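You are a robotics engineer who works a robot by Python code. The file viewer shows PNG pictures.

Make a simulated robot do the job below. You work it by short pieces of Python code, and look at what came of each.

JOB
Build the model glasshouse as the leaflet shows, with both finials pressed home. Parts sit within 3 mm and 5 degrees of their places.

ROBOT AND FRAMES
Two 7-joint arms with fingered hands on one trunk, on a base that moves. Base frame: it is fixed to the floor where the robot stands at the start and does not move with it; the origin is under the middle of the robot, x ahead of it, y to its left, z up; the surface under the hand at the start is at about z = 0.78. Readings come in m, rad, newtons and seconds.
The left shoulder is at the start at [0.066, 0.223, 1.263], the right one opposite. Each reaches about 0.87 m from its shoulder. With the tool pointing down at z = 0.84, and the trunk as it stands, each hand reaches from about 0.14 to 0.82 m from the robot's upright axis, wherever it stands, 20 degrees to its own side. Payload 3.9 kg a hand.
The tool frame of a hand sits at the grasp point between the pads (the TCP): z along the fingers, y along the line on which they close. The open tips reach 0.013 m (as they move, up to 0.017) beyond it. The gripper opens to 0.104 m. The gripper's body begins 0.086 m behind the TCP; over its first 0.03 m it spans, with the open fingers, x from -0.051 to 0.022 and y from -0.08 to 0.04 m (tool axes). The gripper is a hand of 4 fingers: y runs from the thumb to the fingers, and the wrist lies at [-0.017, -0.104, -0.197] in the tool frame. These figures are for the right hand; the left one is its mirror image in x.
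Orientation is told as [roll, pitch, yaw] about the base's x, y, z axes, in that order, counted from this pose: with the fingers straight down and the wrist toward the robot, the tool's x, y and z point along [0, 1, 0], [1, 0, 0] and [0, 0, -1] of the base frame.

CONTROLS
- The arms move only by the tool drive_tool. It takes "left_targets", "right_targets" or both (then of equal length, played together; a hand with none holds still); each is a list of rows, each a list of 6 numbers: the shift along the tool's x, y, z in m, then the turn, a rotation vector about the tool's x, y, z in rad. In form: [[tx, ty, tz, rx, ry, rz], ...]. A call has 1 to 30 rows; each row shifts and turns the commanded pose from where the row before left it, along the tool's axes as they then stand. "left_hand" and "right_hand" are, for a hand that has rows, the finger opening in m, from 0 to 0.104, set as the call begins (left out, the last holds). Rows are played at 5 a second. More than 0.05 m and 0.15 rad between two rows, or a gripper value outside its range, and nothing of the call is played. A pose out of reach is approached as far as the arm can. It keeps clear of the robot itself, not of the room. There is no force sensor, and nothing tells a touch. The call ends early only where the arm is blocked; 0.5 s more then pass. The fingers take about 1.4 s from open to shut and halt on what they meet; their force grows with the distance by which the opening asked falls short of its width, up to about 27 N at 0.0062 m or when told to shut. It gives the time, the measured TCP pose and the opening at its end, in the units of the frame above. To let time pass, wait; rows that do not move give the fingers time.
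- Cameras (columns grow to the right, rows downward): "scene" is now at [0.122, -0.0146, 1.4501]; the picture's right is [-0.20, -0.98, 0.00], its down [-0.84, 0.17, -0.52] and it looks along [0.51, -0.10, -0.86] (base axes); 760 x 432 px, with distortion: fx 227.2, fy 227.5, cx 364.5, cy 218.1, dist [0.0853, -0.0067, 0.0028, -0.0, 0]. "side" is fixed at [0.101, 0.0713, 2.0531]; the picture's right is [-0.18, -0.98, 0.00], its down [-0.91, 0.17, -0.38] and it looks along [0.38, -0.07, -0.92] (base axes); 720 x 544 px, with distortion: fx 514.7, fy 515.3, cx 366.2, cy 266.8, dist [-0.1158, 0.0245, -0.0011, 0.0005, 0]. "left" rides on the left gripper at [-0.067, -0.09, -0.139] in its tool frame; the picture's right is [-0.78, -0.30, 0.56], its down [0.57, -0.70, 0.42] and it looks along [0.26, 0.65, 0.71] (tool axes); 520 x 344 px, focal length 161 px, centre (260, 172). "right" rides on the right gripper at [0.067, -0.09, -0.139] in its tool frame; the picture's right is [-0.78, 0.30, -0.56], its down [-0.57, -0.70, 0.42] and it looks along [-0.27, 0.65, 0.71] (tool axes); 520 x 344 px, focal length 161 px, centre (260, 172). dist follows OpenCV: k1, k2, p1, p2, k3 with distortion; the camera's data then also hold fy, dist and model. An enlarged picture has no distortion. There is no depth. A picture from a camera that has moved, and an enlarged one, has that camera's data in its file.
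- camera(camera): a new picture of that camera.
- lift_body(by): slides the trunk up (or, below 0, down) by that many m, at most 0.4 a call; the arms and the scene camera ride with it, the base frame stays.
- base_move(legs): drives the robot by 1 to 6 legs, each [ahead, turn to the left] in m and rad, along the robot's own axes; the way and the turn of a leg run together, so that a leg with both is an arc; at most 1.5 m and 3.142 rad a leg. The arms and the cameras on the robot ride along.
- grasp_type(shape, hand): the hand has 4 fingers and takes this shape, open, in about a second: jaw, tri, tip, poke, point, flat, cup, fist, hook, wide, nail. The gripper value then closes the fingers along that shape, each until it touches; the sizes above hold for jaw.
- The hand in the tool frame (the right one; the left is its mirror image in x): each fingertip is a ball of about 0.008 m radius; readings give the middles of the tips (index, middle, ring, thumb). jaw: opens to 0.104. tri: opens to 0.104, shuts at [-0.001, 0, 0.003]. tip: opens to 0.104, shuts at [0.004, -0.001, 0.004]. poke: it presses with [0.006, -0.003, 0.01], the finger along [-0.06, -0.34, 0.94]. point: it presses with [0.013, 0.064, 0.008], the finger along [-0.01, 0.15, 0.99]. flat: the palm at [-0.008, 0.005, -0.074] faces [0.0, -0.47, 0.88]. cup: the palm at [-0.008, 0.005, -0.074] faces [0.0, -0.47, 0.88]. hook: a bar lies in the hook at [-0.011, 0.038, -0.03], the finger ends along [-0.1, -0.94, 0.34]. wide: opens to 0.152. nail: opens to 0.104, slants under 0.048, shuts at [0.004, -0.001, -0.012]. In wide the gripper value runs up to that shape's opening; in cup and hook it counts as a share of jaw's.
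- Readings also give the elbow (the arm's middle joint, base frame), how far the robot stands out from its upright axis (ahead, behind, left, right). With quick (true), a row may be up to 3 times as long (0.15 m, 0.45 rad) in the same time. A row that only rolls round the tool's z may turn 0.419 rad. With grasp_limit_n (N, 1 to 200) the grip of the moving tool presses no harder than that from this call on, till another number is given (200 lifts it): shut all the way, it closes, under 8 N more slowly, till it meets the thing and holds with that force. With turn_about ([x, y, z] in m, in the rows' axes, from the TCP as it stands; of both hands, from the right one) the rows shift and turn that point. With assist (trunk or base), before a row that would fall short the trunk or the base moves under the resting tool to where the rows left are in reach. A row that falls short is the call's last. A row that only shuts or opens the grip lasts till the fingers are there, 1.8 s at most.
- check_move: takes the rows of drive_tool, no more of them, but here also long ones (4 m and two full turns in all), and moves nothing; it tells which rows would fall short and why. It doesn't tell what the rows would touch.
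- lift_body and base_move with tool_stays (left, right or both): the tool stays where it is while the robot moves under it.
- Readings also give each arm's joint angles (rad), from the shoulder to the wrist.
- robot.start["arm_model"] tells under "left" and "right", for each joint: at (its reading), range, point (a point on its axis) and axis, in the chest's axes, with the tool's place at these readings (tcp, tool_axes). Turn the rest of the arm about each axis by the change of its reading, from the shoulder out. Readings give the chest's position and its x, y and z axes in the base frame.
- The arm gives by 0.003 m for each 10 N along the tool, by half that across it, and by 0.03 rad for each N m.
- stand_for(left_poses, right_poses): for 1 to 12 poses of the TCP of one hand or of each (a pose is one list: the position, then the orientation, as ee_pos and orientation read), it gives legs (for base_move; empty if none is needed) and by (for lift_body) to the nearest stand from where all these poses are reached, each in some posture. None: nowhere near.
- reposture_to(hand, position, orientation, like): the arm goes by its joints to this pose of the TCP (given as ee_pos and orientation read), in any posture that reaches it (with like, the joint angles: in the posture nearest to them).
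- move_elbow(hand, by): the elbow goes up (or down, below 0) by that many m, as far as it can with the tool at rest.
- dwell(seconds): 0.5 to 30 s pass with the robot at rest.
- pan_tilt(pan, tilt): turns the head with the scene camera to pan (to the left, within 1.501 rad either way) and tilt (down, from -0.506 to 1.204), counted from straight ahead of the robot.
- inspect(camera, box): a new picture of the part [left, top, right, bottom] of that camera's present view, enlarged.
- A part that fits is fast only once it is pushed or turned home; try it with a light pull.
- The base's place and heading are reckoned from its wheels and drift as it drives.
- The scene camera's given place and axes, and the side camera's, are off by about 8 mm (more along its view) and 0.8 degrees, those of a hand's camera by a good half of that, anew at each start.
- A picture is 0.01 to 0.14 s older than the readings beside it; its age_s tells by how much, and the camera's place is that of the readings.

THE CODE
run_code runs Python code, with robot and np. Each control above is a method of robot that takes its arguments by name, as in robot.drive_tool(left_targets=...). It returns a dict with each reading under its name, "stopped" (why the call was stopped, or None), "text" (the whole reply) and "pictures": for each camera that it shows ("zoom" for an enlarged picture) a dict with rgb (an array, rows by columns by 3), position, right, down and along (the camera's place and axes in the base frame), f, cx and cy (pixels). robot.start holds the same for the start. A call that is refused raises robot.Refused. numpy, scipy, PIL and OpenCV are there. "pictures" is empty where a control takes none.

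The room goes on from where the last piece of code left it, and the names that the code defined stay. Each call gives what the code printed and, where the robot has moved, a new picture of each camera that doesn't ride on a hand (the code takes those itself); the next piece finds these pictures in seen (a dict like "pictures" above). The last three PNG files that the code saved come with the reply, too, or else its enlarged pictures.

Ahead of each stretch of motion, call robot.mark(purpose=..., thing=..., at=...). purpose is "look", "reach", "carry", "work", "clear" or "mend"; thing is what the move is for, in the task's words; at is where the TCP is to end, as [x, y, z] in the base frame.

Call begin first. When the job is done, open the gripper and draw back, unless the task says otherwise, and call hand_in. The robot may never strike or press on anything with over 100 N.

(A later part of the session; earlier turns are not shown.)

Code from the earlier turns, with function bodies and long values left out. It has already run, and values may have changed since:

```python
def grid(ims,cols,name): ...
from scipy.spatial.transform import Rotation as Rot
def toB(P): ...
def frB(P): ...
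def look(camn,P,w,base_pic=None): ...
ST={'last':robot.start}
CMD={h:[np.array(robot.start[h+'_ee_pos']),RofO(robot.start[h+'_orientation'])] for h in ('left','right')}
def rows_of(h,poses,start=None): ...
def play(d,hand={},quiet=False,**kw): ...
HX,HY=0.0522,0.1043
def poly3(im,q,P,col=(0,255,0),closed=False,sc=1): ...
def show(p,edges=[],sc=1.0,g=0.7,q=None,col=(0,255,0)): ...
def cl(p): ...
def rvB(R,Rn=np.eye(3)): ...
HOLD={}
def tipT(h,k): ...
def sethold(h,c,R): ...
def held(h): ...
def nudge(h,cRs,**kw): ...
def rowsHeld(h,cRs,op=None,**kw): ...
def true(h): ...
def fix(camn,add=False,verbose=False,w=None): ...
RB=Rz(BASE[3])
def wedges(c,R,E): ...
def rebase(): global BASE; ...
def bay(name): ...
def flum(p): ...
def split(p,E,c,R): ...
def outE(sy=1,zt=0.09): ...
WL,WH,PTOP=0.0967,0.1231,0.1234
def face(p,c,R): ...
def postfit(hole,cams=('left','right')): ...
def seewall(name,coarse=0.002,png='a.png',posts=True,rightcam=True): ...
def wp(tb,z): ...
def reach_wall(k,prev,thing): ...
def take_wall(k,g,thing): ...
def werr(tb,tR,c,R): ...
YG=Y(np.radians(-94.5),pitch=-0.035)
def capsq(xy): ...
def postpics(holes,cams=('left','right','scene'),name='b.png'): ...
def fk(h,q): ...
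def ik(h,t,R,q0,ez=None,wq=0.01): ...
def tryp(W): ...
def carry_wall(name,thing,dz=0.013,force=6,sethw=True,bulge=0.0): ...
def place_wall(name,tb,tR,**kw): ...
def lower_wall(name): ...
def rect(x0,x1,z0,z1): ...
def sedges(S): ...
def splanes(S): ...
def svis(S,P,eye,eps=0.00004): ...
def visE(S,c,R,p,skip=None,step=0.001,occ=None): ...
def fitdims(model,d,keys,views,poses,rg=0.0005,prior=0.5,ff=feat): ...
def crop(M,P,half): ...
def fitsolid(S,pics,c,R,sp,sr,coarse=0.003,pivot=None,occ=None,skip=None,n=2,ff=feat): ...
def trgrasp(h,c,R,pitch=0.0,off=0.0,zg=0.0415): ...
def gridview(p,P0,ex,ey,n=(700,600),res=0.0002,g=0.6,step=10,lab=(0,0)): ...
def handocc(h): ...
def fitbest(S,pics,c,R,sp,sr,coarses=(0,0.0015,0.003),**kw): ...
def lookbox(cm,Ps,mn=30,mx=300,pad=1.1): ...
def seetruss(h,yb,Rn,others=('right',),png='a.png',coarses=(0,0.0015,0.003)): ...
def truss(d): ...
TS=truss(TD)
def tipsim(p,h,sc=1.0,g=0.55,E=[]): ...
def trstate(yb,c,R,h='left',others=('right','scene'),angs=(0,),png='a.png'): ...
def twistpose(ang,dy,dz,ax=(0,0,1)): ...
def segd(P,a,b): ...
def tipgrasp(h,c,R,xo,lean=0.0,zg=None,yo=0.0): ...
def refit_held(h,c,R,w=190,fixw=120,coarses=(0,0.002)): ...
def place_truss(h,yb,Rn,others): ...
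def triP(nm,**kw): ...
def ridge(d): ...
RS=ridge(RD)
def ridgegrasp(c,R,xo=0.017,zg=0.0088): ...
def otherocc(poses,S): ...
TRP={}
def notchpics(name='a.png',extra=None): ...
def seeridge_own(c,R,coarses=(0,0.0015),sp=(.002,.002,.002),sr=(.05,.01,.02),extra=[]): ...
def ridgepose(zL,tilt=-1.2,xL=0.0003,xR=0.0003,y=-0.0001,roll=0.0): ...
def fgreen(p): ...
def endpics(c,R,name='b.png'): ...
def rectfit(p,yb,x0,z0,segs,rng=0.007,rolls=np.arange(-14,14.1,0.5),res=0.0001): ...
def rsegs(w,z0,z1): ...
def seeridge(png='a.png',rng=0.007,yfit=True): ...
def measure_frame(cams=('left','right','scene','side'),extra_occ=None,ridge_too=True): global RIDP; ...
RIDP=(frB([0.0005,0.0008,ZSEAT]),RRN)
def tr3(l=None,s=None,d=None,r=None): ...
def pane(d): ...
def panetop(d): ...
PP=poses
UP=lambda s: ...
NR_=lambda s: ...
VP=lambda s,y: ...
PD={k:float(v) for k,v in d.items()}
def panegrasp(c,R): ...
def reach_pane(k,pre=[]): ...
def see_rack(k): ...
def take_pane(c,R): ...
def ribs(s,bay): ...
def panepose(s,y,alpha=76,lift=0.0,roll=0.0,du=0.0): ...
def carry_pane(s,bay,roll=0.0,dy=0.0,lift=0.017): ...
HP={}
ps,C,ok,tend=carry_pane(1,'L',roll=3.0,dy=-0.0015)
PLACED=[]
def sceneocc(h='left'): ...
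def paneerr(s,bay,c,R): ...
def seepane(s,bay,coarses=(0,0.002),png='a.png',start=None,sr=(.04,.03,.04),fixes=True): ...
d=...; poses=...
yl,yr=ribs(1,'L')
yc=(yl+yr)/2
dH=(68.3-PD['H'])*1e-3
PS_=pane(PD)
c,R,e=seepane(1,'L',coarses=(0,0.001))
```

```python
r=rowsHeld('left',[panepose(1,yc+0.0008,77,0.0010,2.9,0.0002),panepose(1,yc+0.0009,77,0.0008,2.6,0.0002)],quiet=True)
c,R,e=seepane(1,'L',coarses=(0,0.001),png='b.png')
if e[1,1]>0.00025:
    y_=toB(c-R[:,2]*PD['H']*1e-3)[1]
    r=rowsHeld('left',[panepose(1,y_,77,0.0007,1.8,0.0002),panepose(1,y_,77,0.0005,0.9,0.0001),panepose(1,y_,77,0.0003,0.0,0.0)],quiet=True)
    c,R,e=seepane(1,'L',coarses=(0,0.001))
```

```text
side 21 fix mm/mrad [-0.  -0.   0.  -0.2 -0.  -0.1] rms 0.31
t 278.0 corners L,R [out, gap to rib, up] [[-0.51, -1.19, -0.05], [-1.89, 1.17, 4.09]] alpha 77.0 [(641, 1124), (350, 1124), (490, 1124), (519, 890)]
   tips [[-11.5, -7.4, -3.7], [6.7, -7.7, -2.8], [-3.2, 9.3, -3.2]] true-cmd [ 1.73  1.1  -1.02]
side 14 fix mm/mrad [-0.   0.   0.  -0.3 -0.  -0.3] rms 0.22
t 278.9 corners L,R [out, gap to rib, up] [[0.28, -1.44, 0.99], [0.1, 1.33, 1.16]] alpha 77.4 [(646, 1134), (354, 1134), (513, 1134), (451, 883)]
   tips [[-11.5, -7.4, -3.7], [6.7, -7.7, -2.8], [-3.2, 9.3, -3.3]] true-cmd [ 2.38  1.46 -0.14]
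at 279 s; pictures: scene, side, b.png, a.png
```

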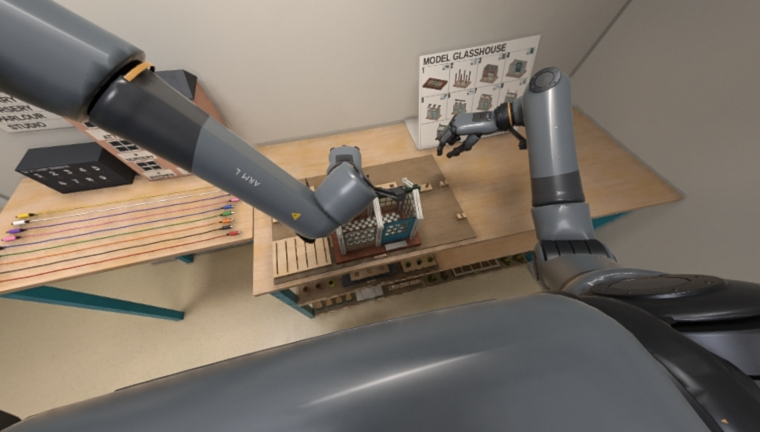

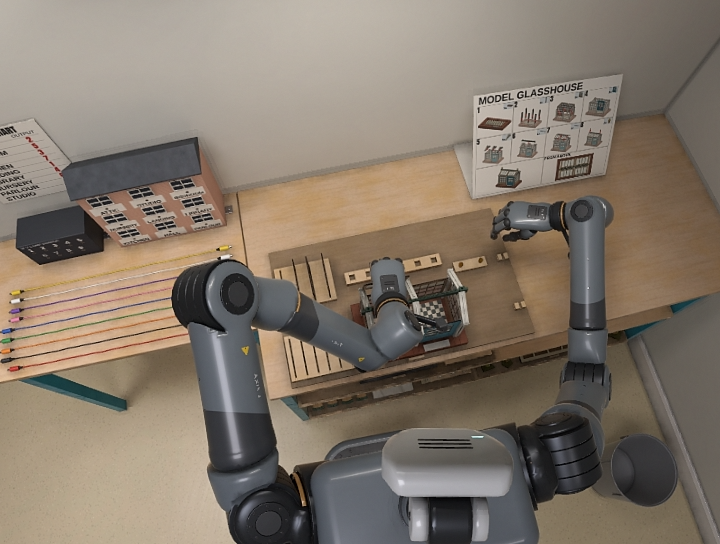

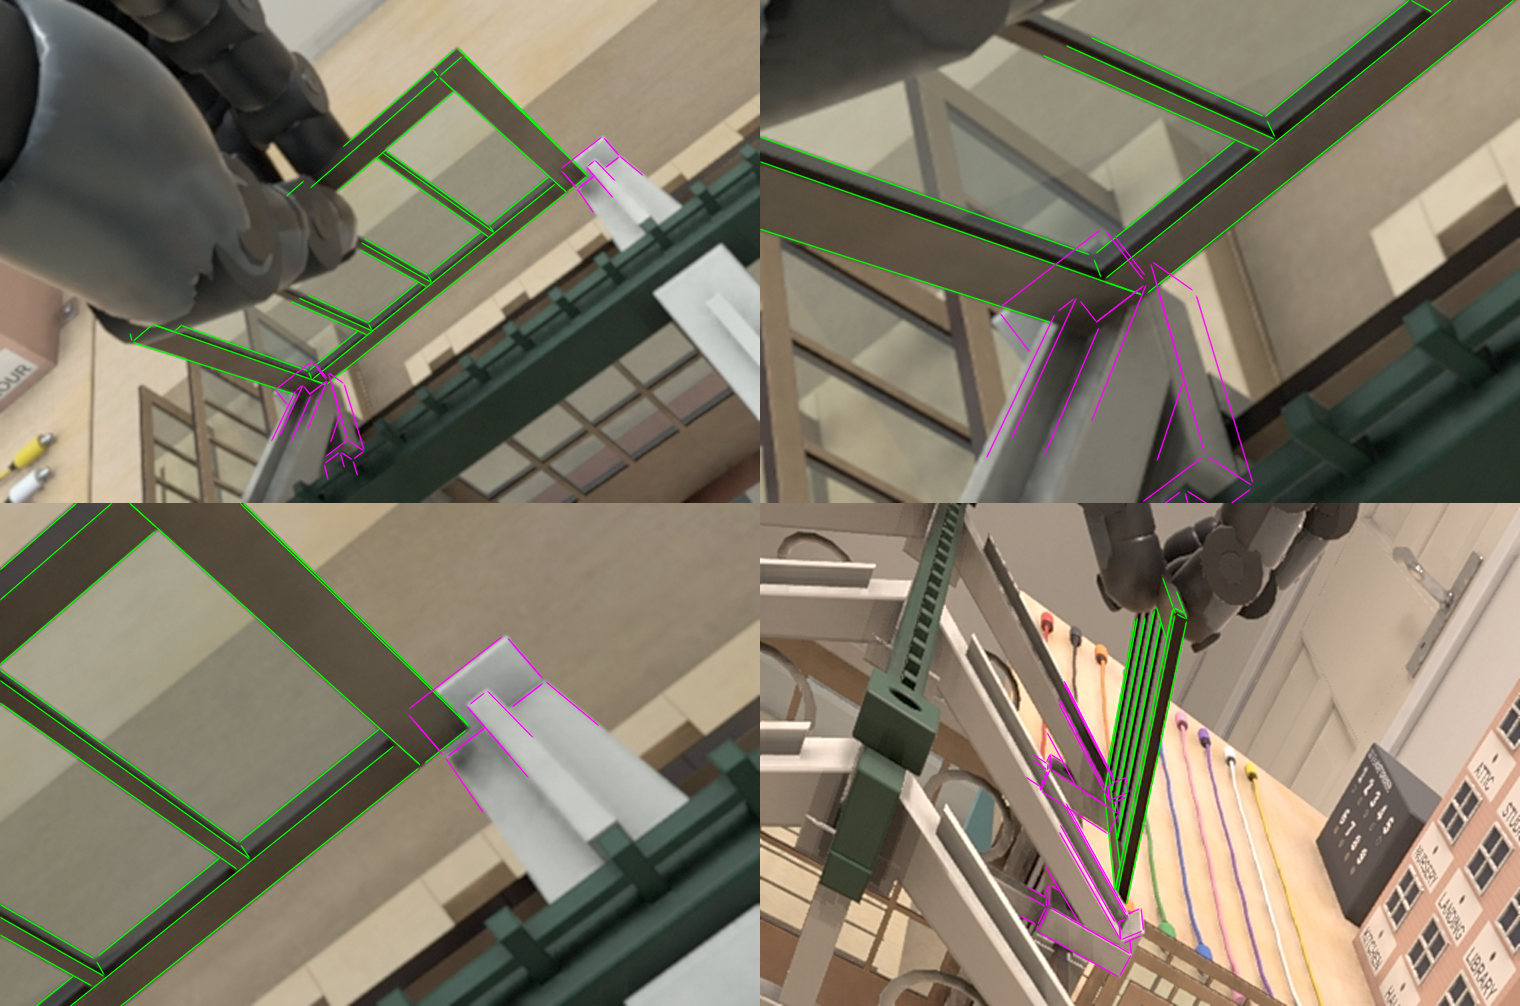

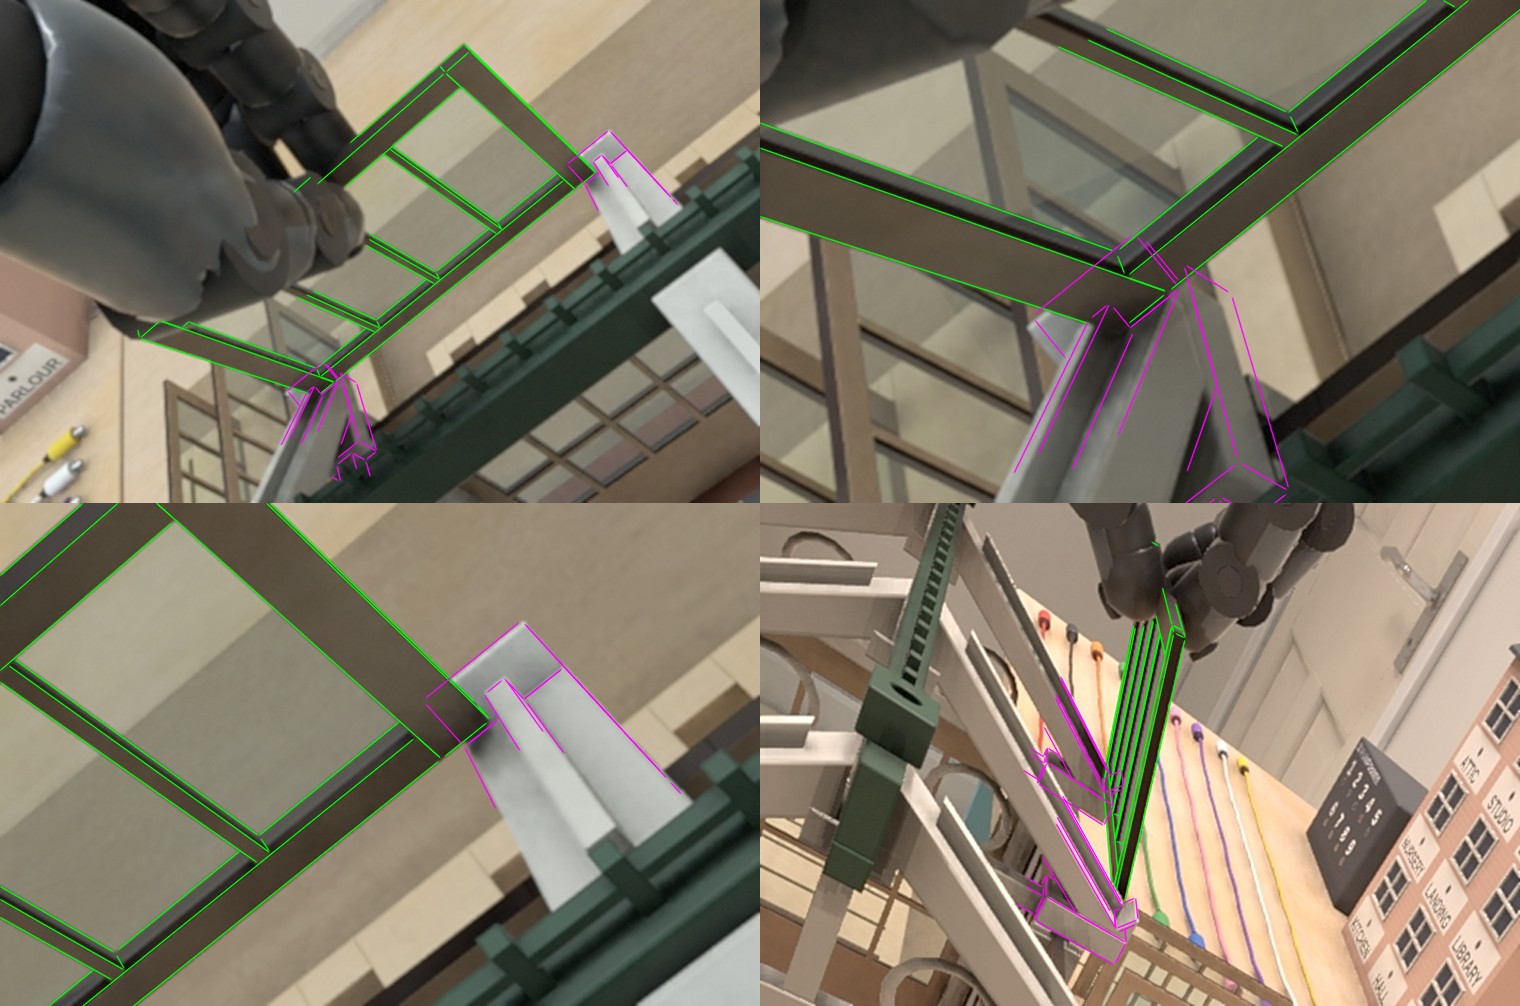

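```python
robot.mark(purpose='carry',thing='roof pane',at=frB([0.031,0.05,PTOP+0.066]).tolist())
p0,R0_=CMD['left']
r=play({'left':[(p0+[0,0,-0.001]-RB[:,1]*0.0005,R0_),(p0+[0,0,-0.002]-RB[:,1]*0.0007,R0_),(p0+[0,0,-0.002]-RB[:,1]*0.0007,R0_)]},{'left':0.015});print(r['left_fingertips'])
c,R,e=seepane(1,'L',coarses=(0,0.002,0.004),start=panepose(1,yc+0.0008,71))
def polar(s,P):
    b=toB(P);dx,dz=0.0630-s*b[0],b[2]-(PTOP+0.0112);return np.hypot(dx,dz)*1e3,np.degrees(np.arctan2(dz,dx)),b[1]*1e3
print([polar(1,tipT('left',j)) for j in range(4)])
```

```text
left t 280.0 pos [ 0.4852 -0.0553  1.014 ] ori [ 0.057 -0.308 -0.099] err mm [2.2 1.  1.1] w 0.0139 stop None
[[-0.0077, 0.0141, 0.0036], [0.0118, 0.0147, 0.0044], [0.0304, 0.0127, 0.0002], [-0.0003, -0.0157, 0.0017]]
side 14 fix mm/mrad [-0.   0.   0.  -0.3 -0.  -0.3] rms 0.22
t 280.0 corners L,R [out, gap to rib, up] [[0.36, -0.44, -0.55], [0.21, 0.32, -0.45]] alpha 73.7 [(663, 1122), (324, 1122), (533, 1122), (502, 1005)]
   tips [[-13.5, -18.1, -3.6], [5.8, -21.3, -4.0], [-2.2, 10.5, -2.5]] true-cmd [2.41 0.98 0.24]
[(np.float64(67.02001336426426), np.float64(90.21974432357418), np.float64(39.18736464745713)), (np.float64(67.60993799119107), np.float64(92.94049033746509), np.float64(58.440582091603154)), (np.float64(71.97016068417486), np.float64(92.03910774362826), np.float64(77.07882715496291)), (np.float64(66.0782763442033), np.float64(65.40356453462725), np.float64(50.48543818076978))]
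at 280 s; pictures: scene, side, a.png
```

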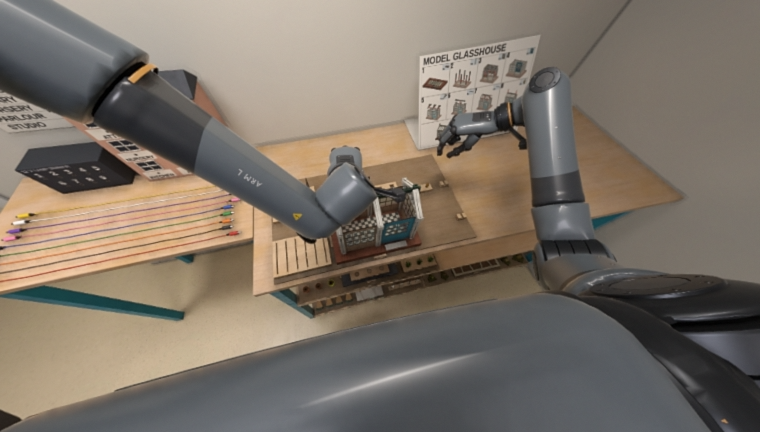

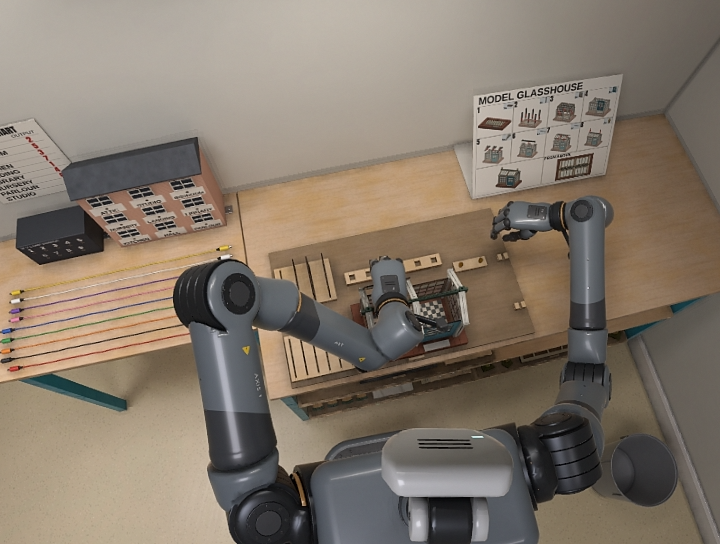

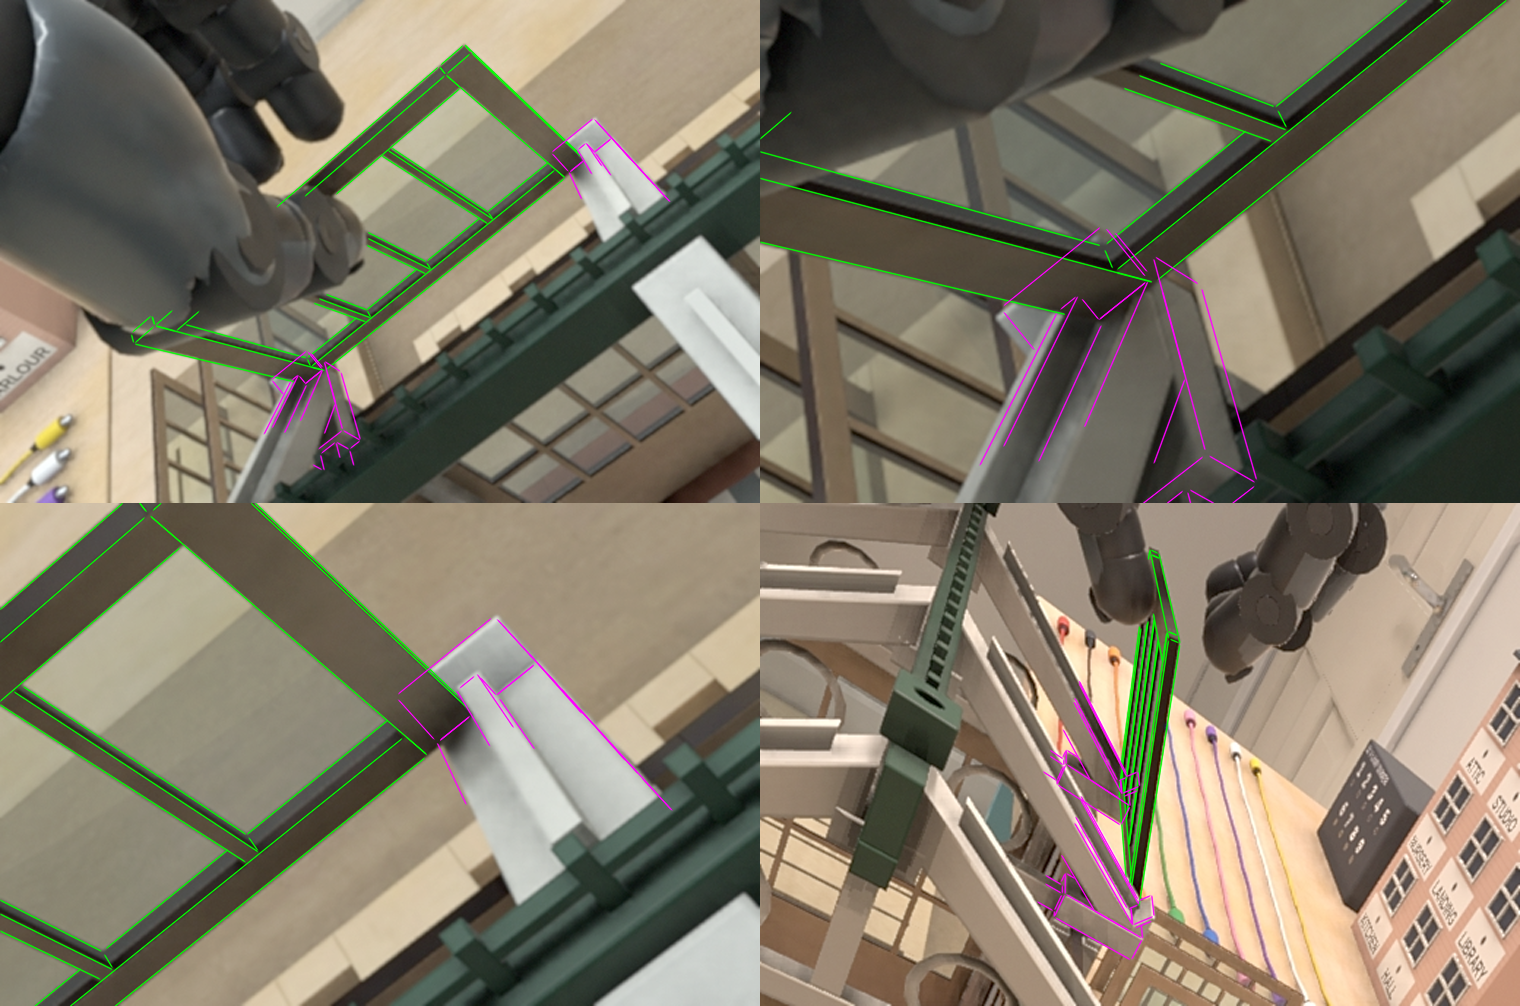

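```python
def lidpath(s,j,pts,tilts):
    """poses that bring tip j along polar points (rho mm, theta deg); tilts: hand lean, outward positive"""
    t0,R0t=true('left');f=np.array(ST['last']['left_fingertips'][j]);y0=toB(t0+R0t@f)[1]
    z=RB.T@R0t[:,2];cur=np.arctan2(-s*z[0],-z[2]);out=[]
    for (rho,th),tl in zip(pts,tilts):
        Q=Rot.from_rotvec(RB[:,1]*s*((cur if tl is None else tl)-cur)).as_matrix()
        P=frB([s*(0.0630-rho*1e-3*np.cos(np.radians(th))),y0,PTOP+0.0112+rho*1e-3*np.sin(np.radians(th))])
        out.append((CMD['left'][0]+(P-Q@R0t@f)-t0,Q@CMD['left'][1]))
    return out,cur
pts=[(65.5,63),(65,59),(64.5,55),(65,51),(66.5,48),(69,46.7),(71.5,46.8),(73.5,47.6),(75.5,48.8),(78,50.3),(81,52)]
tl=[-0.27,-0.19,-0.10,-0.02,0.05,0.08,0.09,0.09,0.09,0.09,0.09]
ps,cur=lidpath(1,3,pts,tl);print(cur)
rr=robot.check_move(left_targets=rows_of('left',ps));print(rr['text'][:50])
r=play({'left':ps[:6]})
c,R,e=seepane(1,'L',coarses=(0,0.002,0.004),start=panepose(1,yc+0.0004,54));print(polar(1,tipT('left',3)))
grid([show(look('right',frB([0.015,0.05,PTOP+0.06]),36),[],1.45)],1,'b.png')
```

```text
-0.3169955701537329
every row is in reach
left fingertips at the last 
left t 281.5 pos [ 0.4648 -0.0559  0.9964] ori [ 0.008  0.081 -0.093] err mm [ 0.3  1.2 -0.6] w 0.0163 stop None
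t 281.5 corners L,R [out, gap to rib, up] [[0.51, -0.53, -1.11], [0.5, 0.41, -1.15]] alpha 52.8 [(369, 814), (160, 814), (416, 814), (385, 1005)]
   tips [[-12.8, -11.1, -19.3], [5.7, -12.9, -20.9], [-1.6, 9.4, 1.8]] true-cmd [ 1.61  1.59 -0.52]
(np.float64(68.91749569165931), np.float64(45.75151219595752), np.float64(51.11667043083206))
at 282 s; pictures: scene, side, a.png, b.png
```

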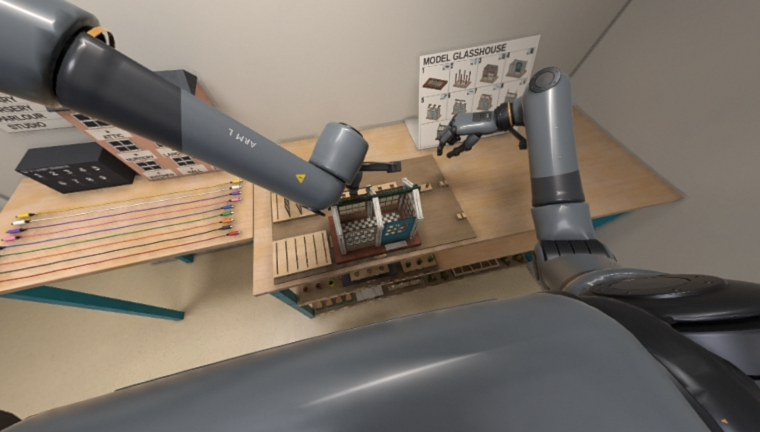

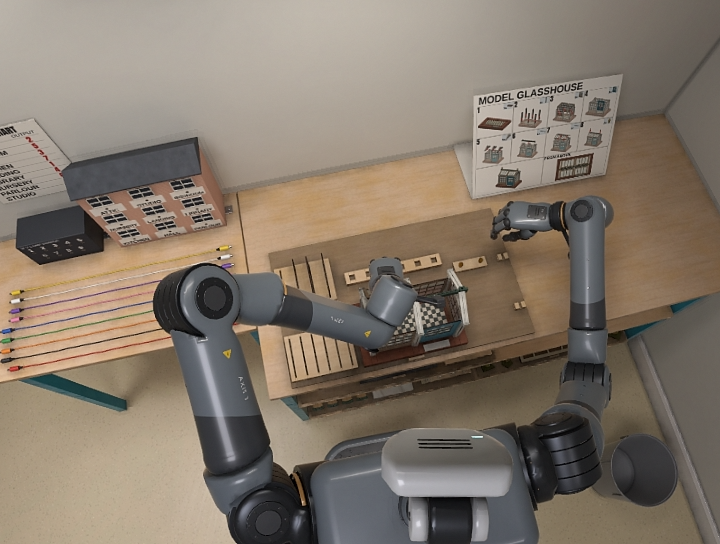

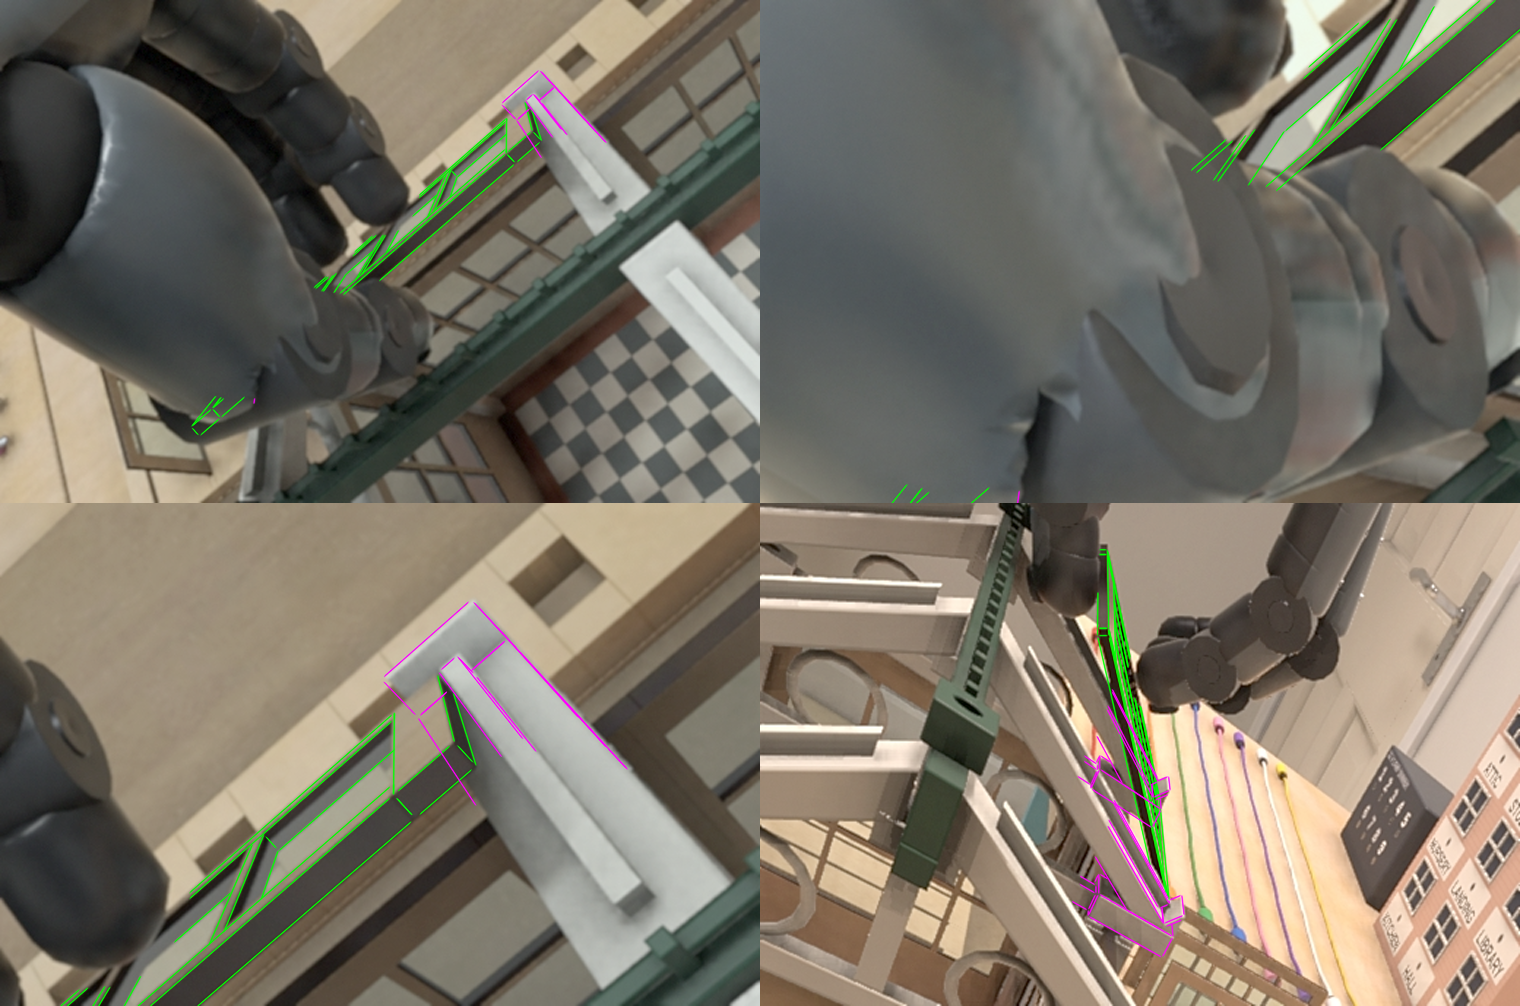

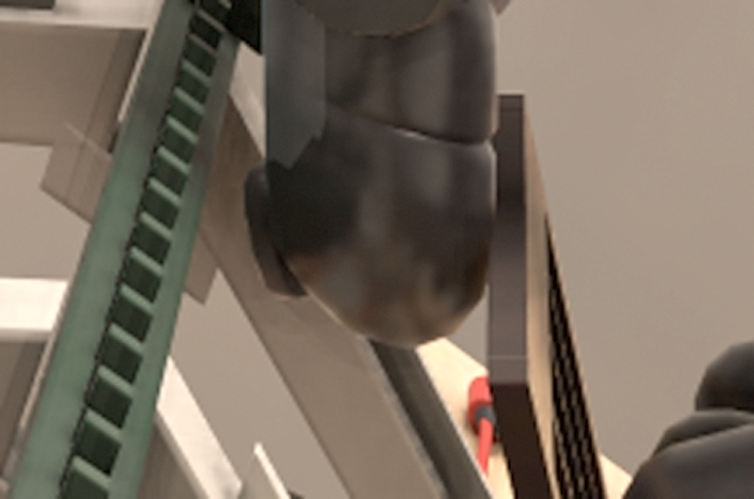

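```python
robot.mark(purpose='clear',thing='roof pane',at=frB([0.03,0.05,PTOP+0.085]).tolist())
ps,cur=lidpath(1,3,[(71,46.0),(73,46.9),(75,48.0),(77.5,49.6),(81,52)],[None]*5)
r=play({'left':ps})
c,R,e=seepane(1,'L',coarses=(0,0.002,0.004),start=panepose(1,yc+0.0004,35),sr=(.02,.02,.02));print(polar(1,tipT('left',3)))
```

```text
left t 282.8 pos [ 0.4638 -0.0552  1.0114] ori [ 0.008  0.08  -0.093] err mm [ 1.   1.9 -0.1] w 0.0163 stop None
t 282.8 corners L,R [out, gap to rib, up] [[0.1, -0.31, 0.3], [-0.01, 0.2, 0.58]] alpha 34.7 [(501, 1068), (226, 1068), (376, 1068), (618, 1157)]
   tips [[-12.8, -35.5, -16.8], [5.8, -36.8, -18.8], [-1.5, -22.5, 9.6]] true-cmd [ 1.99  1.67 -0.84]
(np.float64(80.49062477539046), np.float64(52.06631244985624), np.float64(51.19224608886349))
at 283 s; pictures: scene, side, a.png
```

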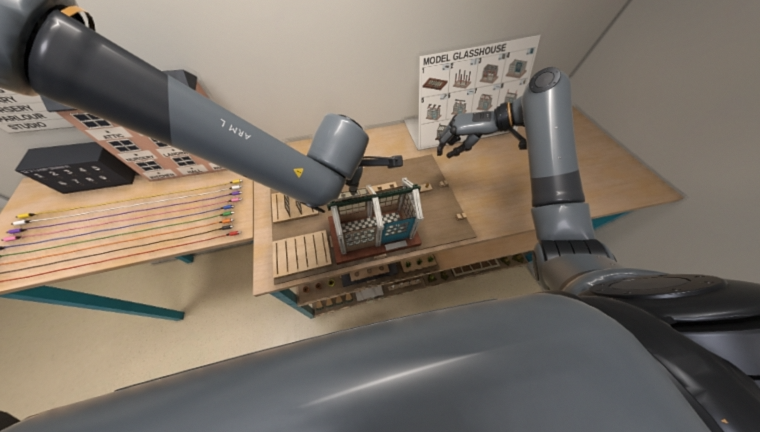

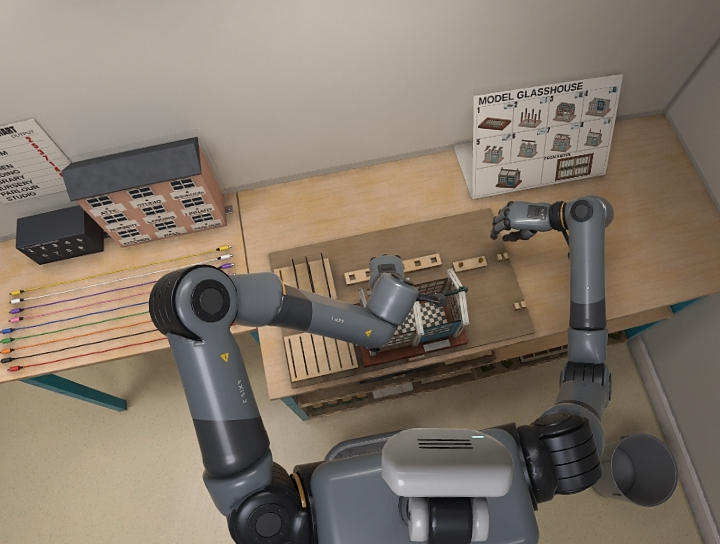

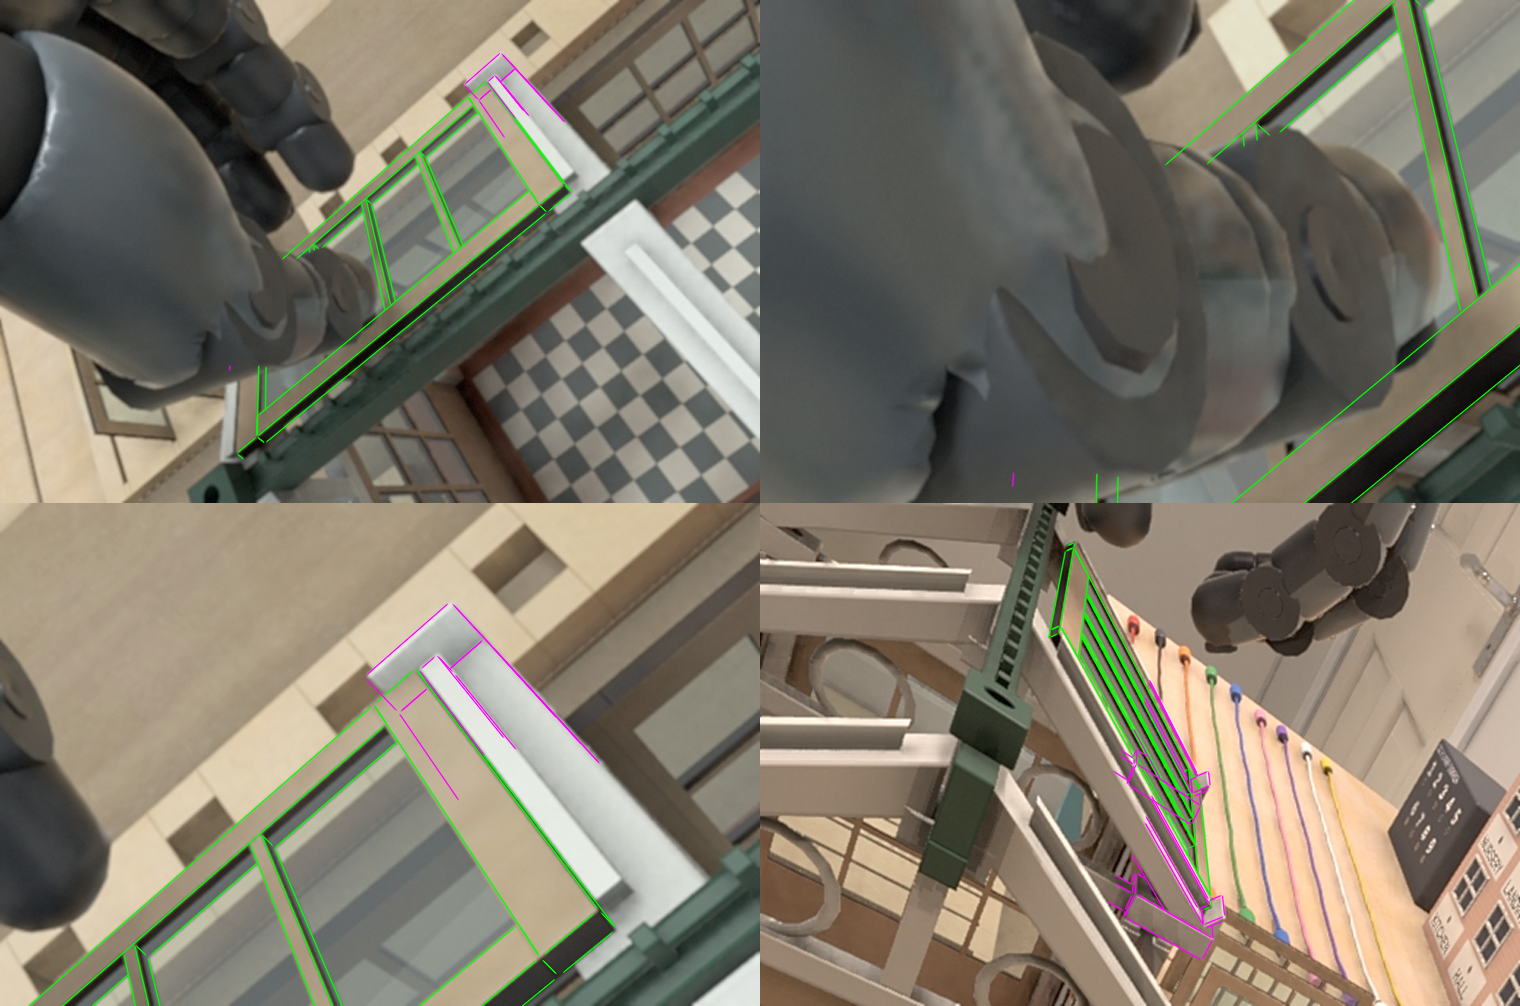

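```python
PLACED.append((c,R))
def goto_pane(k):
    p=true('left')[0];g=panegrasp(*PP[k]);Rc=true('left')[1]
    Rm=Rc@Rot.from_rotvec(Rot.from_matrix(Rc.T@YG).as_rotvec()*0.85).as_matrix()
    zt=frB([0,0,0.225])[2]
    return reach_pane(k,[(np.r_[p[:2],max(zt,p[2]+0.01)],None),(np.r_[g[:2]+[-0.015,-0.025],zt-0.01],Rm)])
cP,RP=goto_pane(1)
fix('side');fix('right',w=110);rebase();measure_frame(cams=('right','scene','side'))
print(np.array([ribs(s_,b_) for s_ in(1,-1) for b_ in 'LR'])*1e3)
```

```text
left t 286.9 pos [0.5863 0.1485 0.8863] ori [-0.003 -0.038 -1.605] err mm [ 0.4  1.1 -0.1] w 0.0095 stop None
pane [164.1755 250.482   49.7654] was [164.1772 250.3475  49.521 ] [(593, 779)]
tips [[-12.7, -14.5, 21.4], [5.9, -16.3, 21.3], [26.0, -16.4, 25.5], [-2.5, 12.4, 20.1]]
base shift [0.4141 0.1537 0.4303] 70 0.5787588438701952
truss [-0.54 -0.11 -0.39] [-0.12  1.09  0.34] rib y at near/far eave, apex [-0.44  0.28  0.  ] [(329, 1069), (785, 985), (451, 1088)]
truss [0.01 0.57 0.59] [ 0.23 -0.02 -0.13] rib y at near/far eave, apex [0.65 0.38 0.37] [(403, 1115), (568, 1184), (336, 1206)]
truss [0.12 0.22 0.61] [-0.05 -0.04 -0.47] rib y at near/far eave, apex [ 0.71 -0.26  0.26] [(535, 1347), (720, 1235), (950, 1238)]
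ridge [ 0.48  0.46 -0.26] [-0.1  -0.78  0.01] [(208, 816), (233, 816), (302, 847), (285, 847), (135, 740)]
[[ 103.4694    1.8781]
 [  -1.1219 -103.4544]
 [ 102.7558    2.1503]
 [  -0.8497 -102.4795]]
at 287 s; pictures: scene, side, a.png
```

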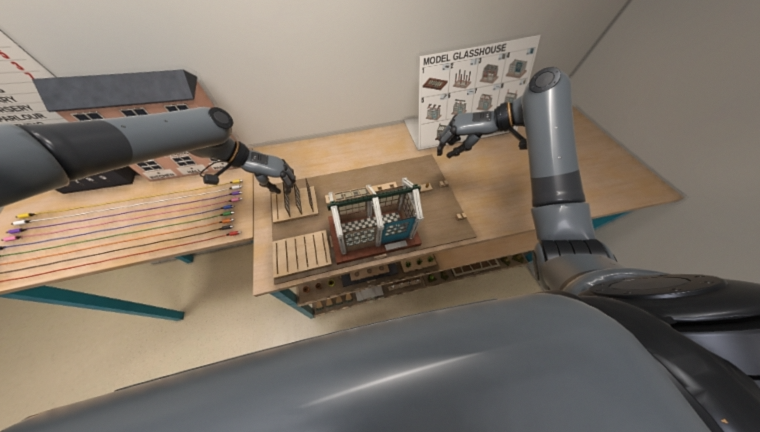

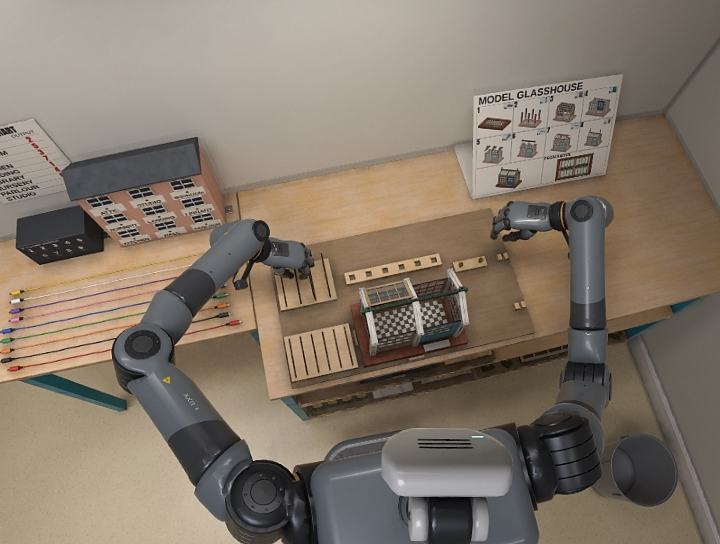

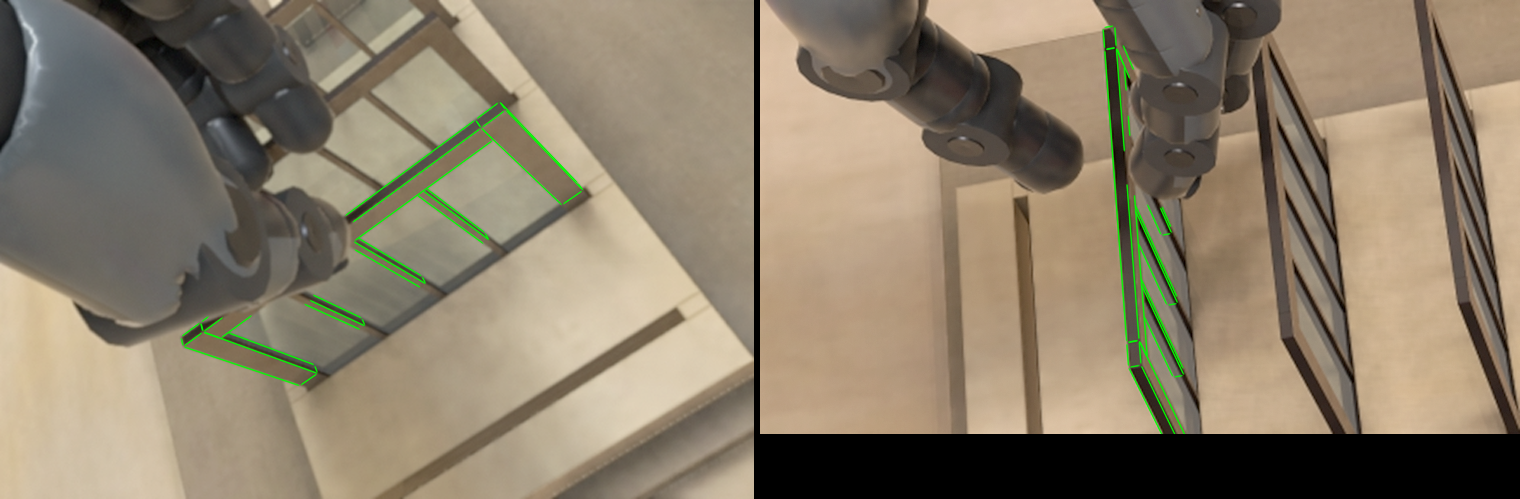

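```python
print(toB(cP)*1e3,np.degrees(rvB(RP)),PD,HP)
print(ST['last']['text'])
```

```text
[164.1755 250.482   49.7654] [ 1.934   0.1221 -0.071 ] {'L': 50.27, 't': 1.37, 'H': 68.3, 'f': 6.9, 'm': 0.9180055657854268, 'mx': 21.63710173236062, 'mt': 1.284071770900101} {'R': array([[ 0.9908, -0.1314,  0.031 ],
       [-0.134 , -0.9855,  0.1045],
       [ 0.0168, -0.1077, -0.994 ]])}
clock: 286.9
left_ee_pos: [0.5863, 0.1485, 0.8863]
left_orientation: [-0.003, -0.038, -1.605]
left_grip_width: 0.0095
left_shape: jaw
left_fingertips: [[-0.008, 0.0133, 0.004], [0.0107, 0.0137, 0.0041], [0.0308, 0.0126, -0.0001], [0.0002, -0.0143, 0.0032]]
left_joint angles: [1.293, 0.941, -1.592, 1.358, 2.375, -0.855, -1.36]
left_elbow: [0.3297, 0.3818, 1.2561]
right_ee_pos: [0.5651, -0.3458, 0.9647]
right_orientation: [0.001, -0.305, 1.12]
right_grip_width: 0.0127
right_shape: tip
right_fingertips: [[0.0088, 0.0145, 0.0033], [-0.0111, -0.0036, -0.0451], [-0.0301, -0.0073, -0.0541], [-0.0003, -0.0159, 0.0025]]
right_joint angles: [0.293, 0.613, 0.265, 1.56, 1.431, -1.588, -1.065]
right_elbow: [0.1812, -0.3893, 1.0528]
left joints allow a turn about the tool's z of: [2.094, -0.873]
trunk travel left (down, up): [-0.715, 0.225]
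robot x, y, heading: [-0.0006, -0.0013, 0.002]
stands out: [0.651, 0.235, 0.458, 0.547]
chest position: [0.0009, 0.001, 1.2618]
chest axes: [[1.0, 0.0, -0.0001], [0.0, 1.0, -0.0001], [0.0001, 0.0001, 1.0]]
head pan, tilt: [-0.202, 1.028]
at 287 s; pictures: none, as the robot has not moved
```

```python
r=take_pane(cP,RP)
ps,C,ok,tend=carry_pane(1,'R',roll=2.0,dy=-0.0008)
print(ok,tend);print(C)
print(ribs(1,'R'))
```

```text
left t 288.8 pos [0.5867 0.1488 0.8603] ori [-0.004 -0.036 -1.611] err mm [ 0.5  0.9 -1.3] w 0.0002 stop None
[[-0.0066, 0.0069, 0.0035], [0.0111, 0.0058, 0.003], [0.0306, 0.0036, 0.0012], [0.0003, -0.0093, 0.0031]]
in rack [164.4697 249.7582  50.7812] [2.7692 0.9587 0.0587] [(377, 615)] hold [ 3.8776 -1.3883 -1.7829] tips [[-11.1, -7.8, -4.7], [6.6, -8.2, -4.0], [26.2, -7.4, -2.1], [-2.8, 7.7, -5.6]]
20 every row is in reach
left fingertips at
True [ 0.4886 -0.1602  1.0118]
[[ 111.  251.   -9.  211.  257.  -12.]
 [ 111.  251.    7.  211.  257.    4.]
 [ 111.  251.   39.  211.  256.   36.]
 [ 110.  247.   78.  210.  254.   75.]
 [ 106.  230.  114.  205.  243.  113.]
 [ 101.  212.  151.  199.  232.  150.]
 [  97.  193.  185.  194.  220.  185.]
 [  92.  165.  189.  185.  203.  191.]
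 [  88.  136.  189.  175.  184.  192.]
 [  83.  107.  189.  165.  165.  192.]
 [  80.   78.  189.  154.  145.  192.]
 [  77.   50.  189.  143.  126.  192.]
 [  75.   23.  189.  131.  105.  192.]
 [  73.   -4.  189.  119.   85.  192.]
 [  71.  -29.  190.  107.   64.  192.]
 [  70.  -54.  191.   94.   42.  192.]
 [  68.  -79.  192.   82.   20.  191.]
 [  67. -101.  190.   69.   -1.  188.]
 [  63. -104.  170.   64.   -4.  167.]
 [  61. -104.  157.   62.   -4.  154.]]
(np.float64(-0.0011219085933846474), np.float64(-0.10345442204214048))
at 289 s; pictures: scene, side, 3796_zoom.png, 3798_zoom.png, 3800_zoom.png
```

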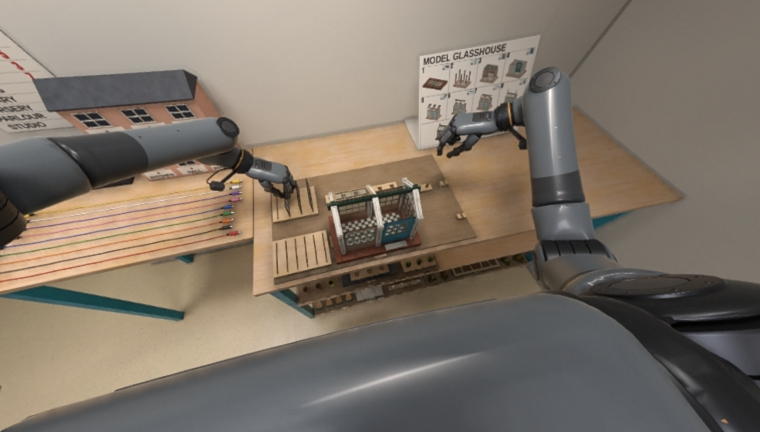

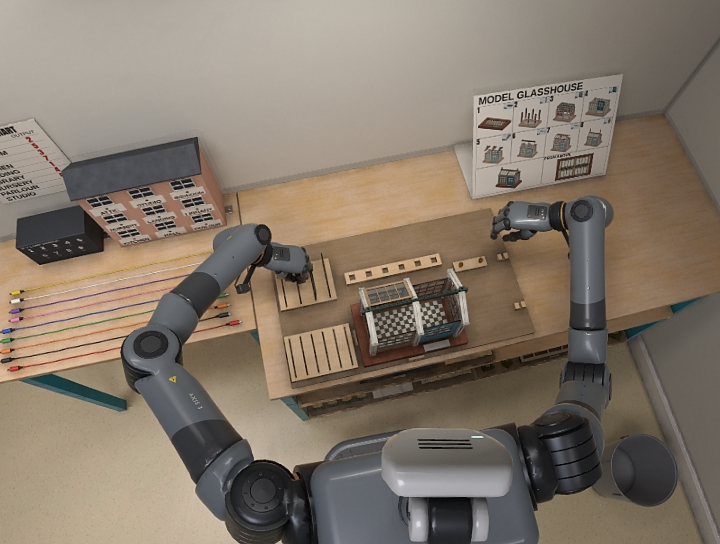

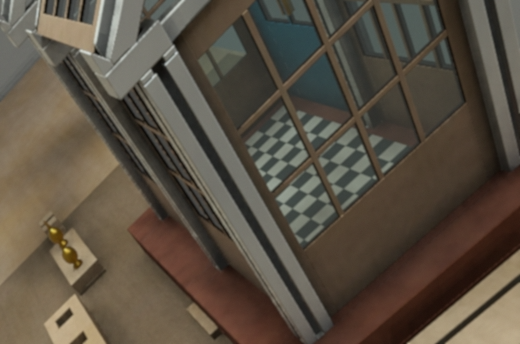

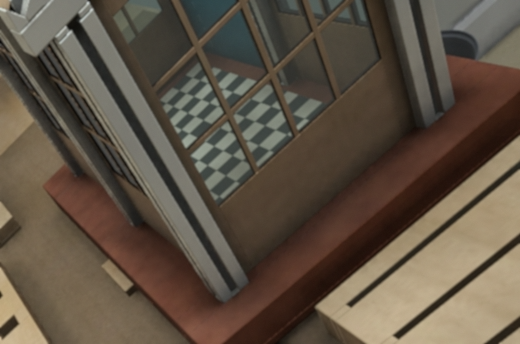

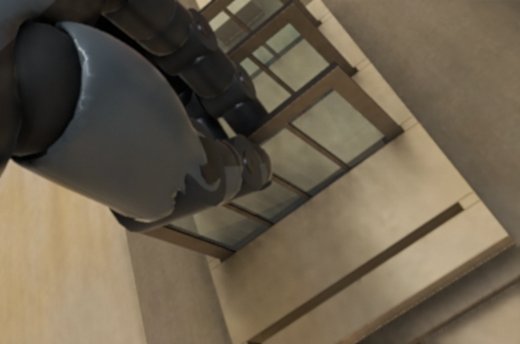

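```python
robot.mark(purpose='carry',thing='roof pane',at=tend.tolist())
r=play({'left':ps})
c,R,e=seepane(1,'R',coarses=(0,0.003,0.006))
print(HOLD['left'][0]*1e3,np.round(HOLD['left'][1],3))
```

```text
left t 293.5 pos [ 0.4872 -0.1571  1.0312] ori [ 0.034 -0.354 -0.103] err mm [0.7 2.8 0.2] w 0.0001 stop None
scene 18 fix mm/mrad [-0.  -0.   0.  -0.2 -0.1 -0.3] rms 0.35
side 17 fix mm/mrad [ 0.   0.   0.  -0.2  0.   0.4] rms 0.33
t 293.5 corners L,R [out, gap to rib, up] [[6.88, 5.96, 12.06], [-1.3, -3.35, 21.81]] alpha 75.3 [(691, 1127), (376, 1127), (570, 1127), (493, 909)]
   tips [[-12.0, -7.0, -2.3], [5.2, -7.7, -0.4], [-4.5, 8.4, -1.8]] true-cmd [2.25 1.78 0.3 ]
[ 4.9995 -0.906   1.7498] [[ 0.991 -0.083  0.109]
 [-0.092 -0.992  0.087]
 [ 0.101 -0.096 -0.99 ]]
at 293 s; pictures: scene, side, a.png
```

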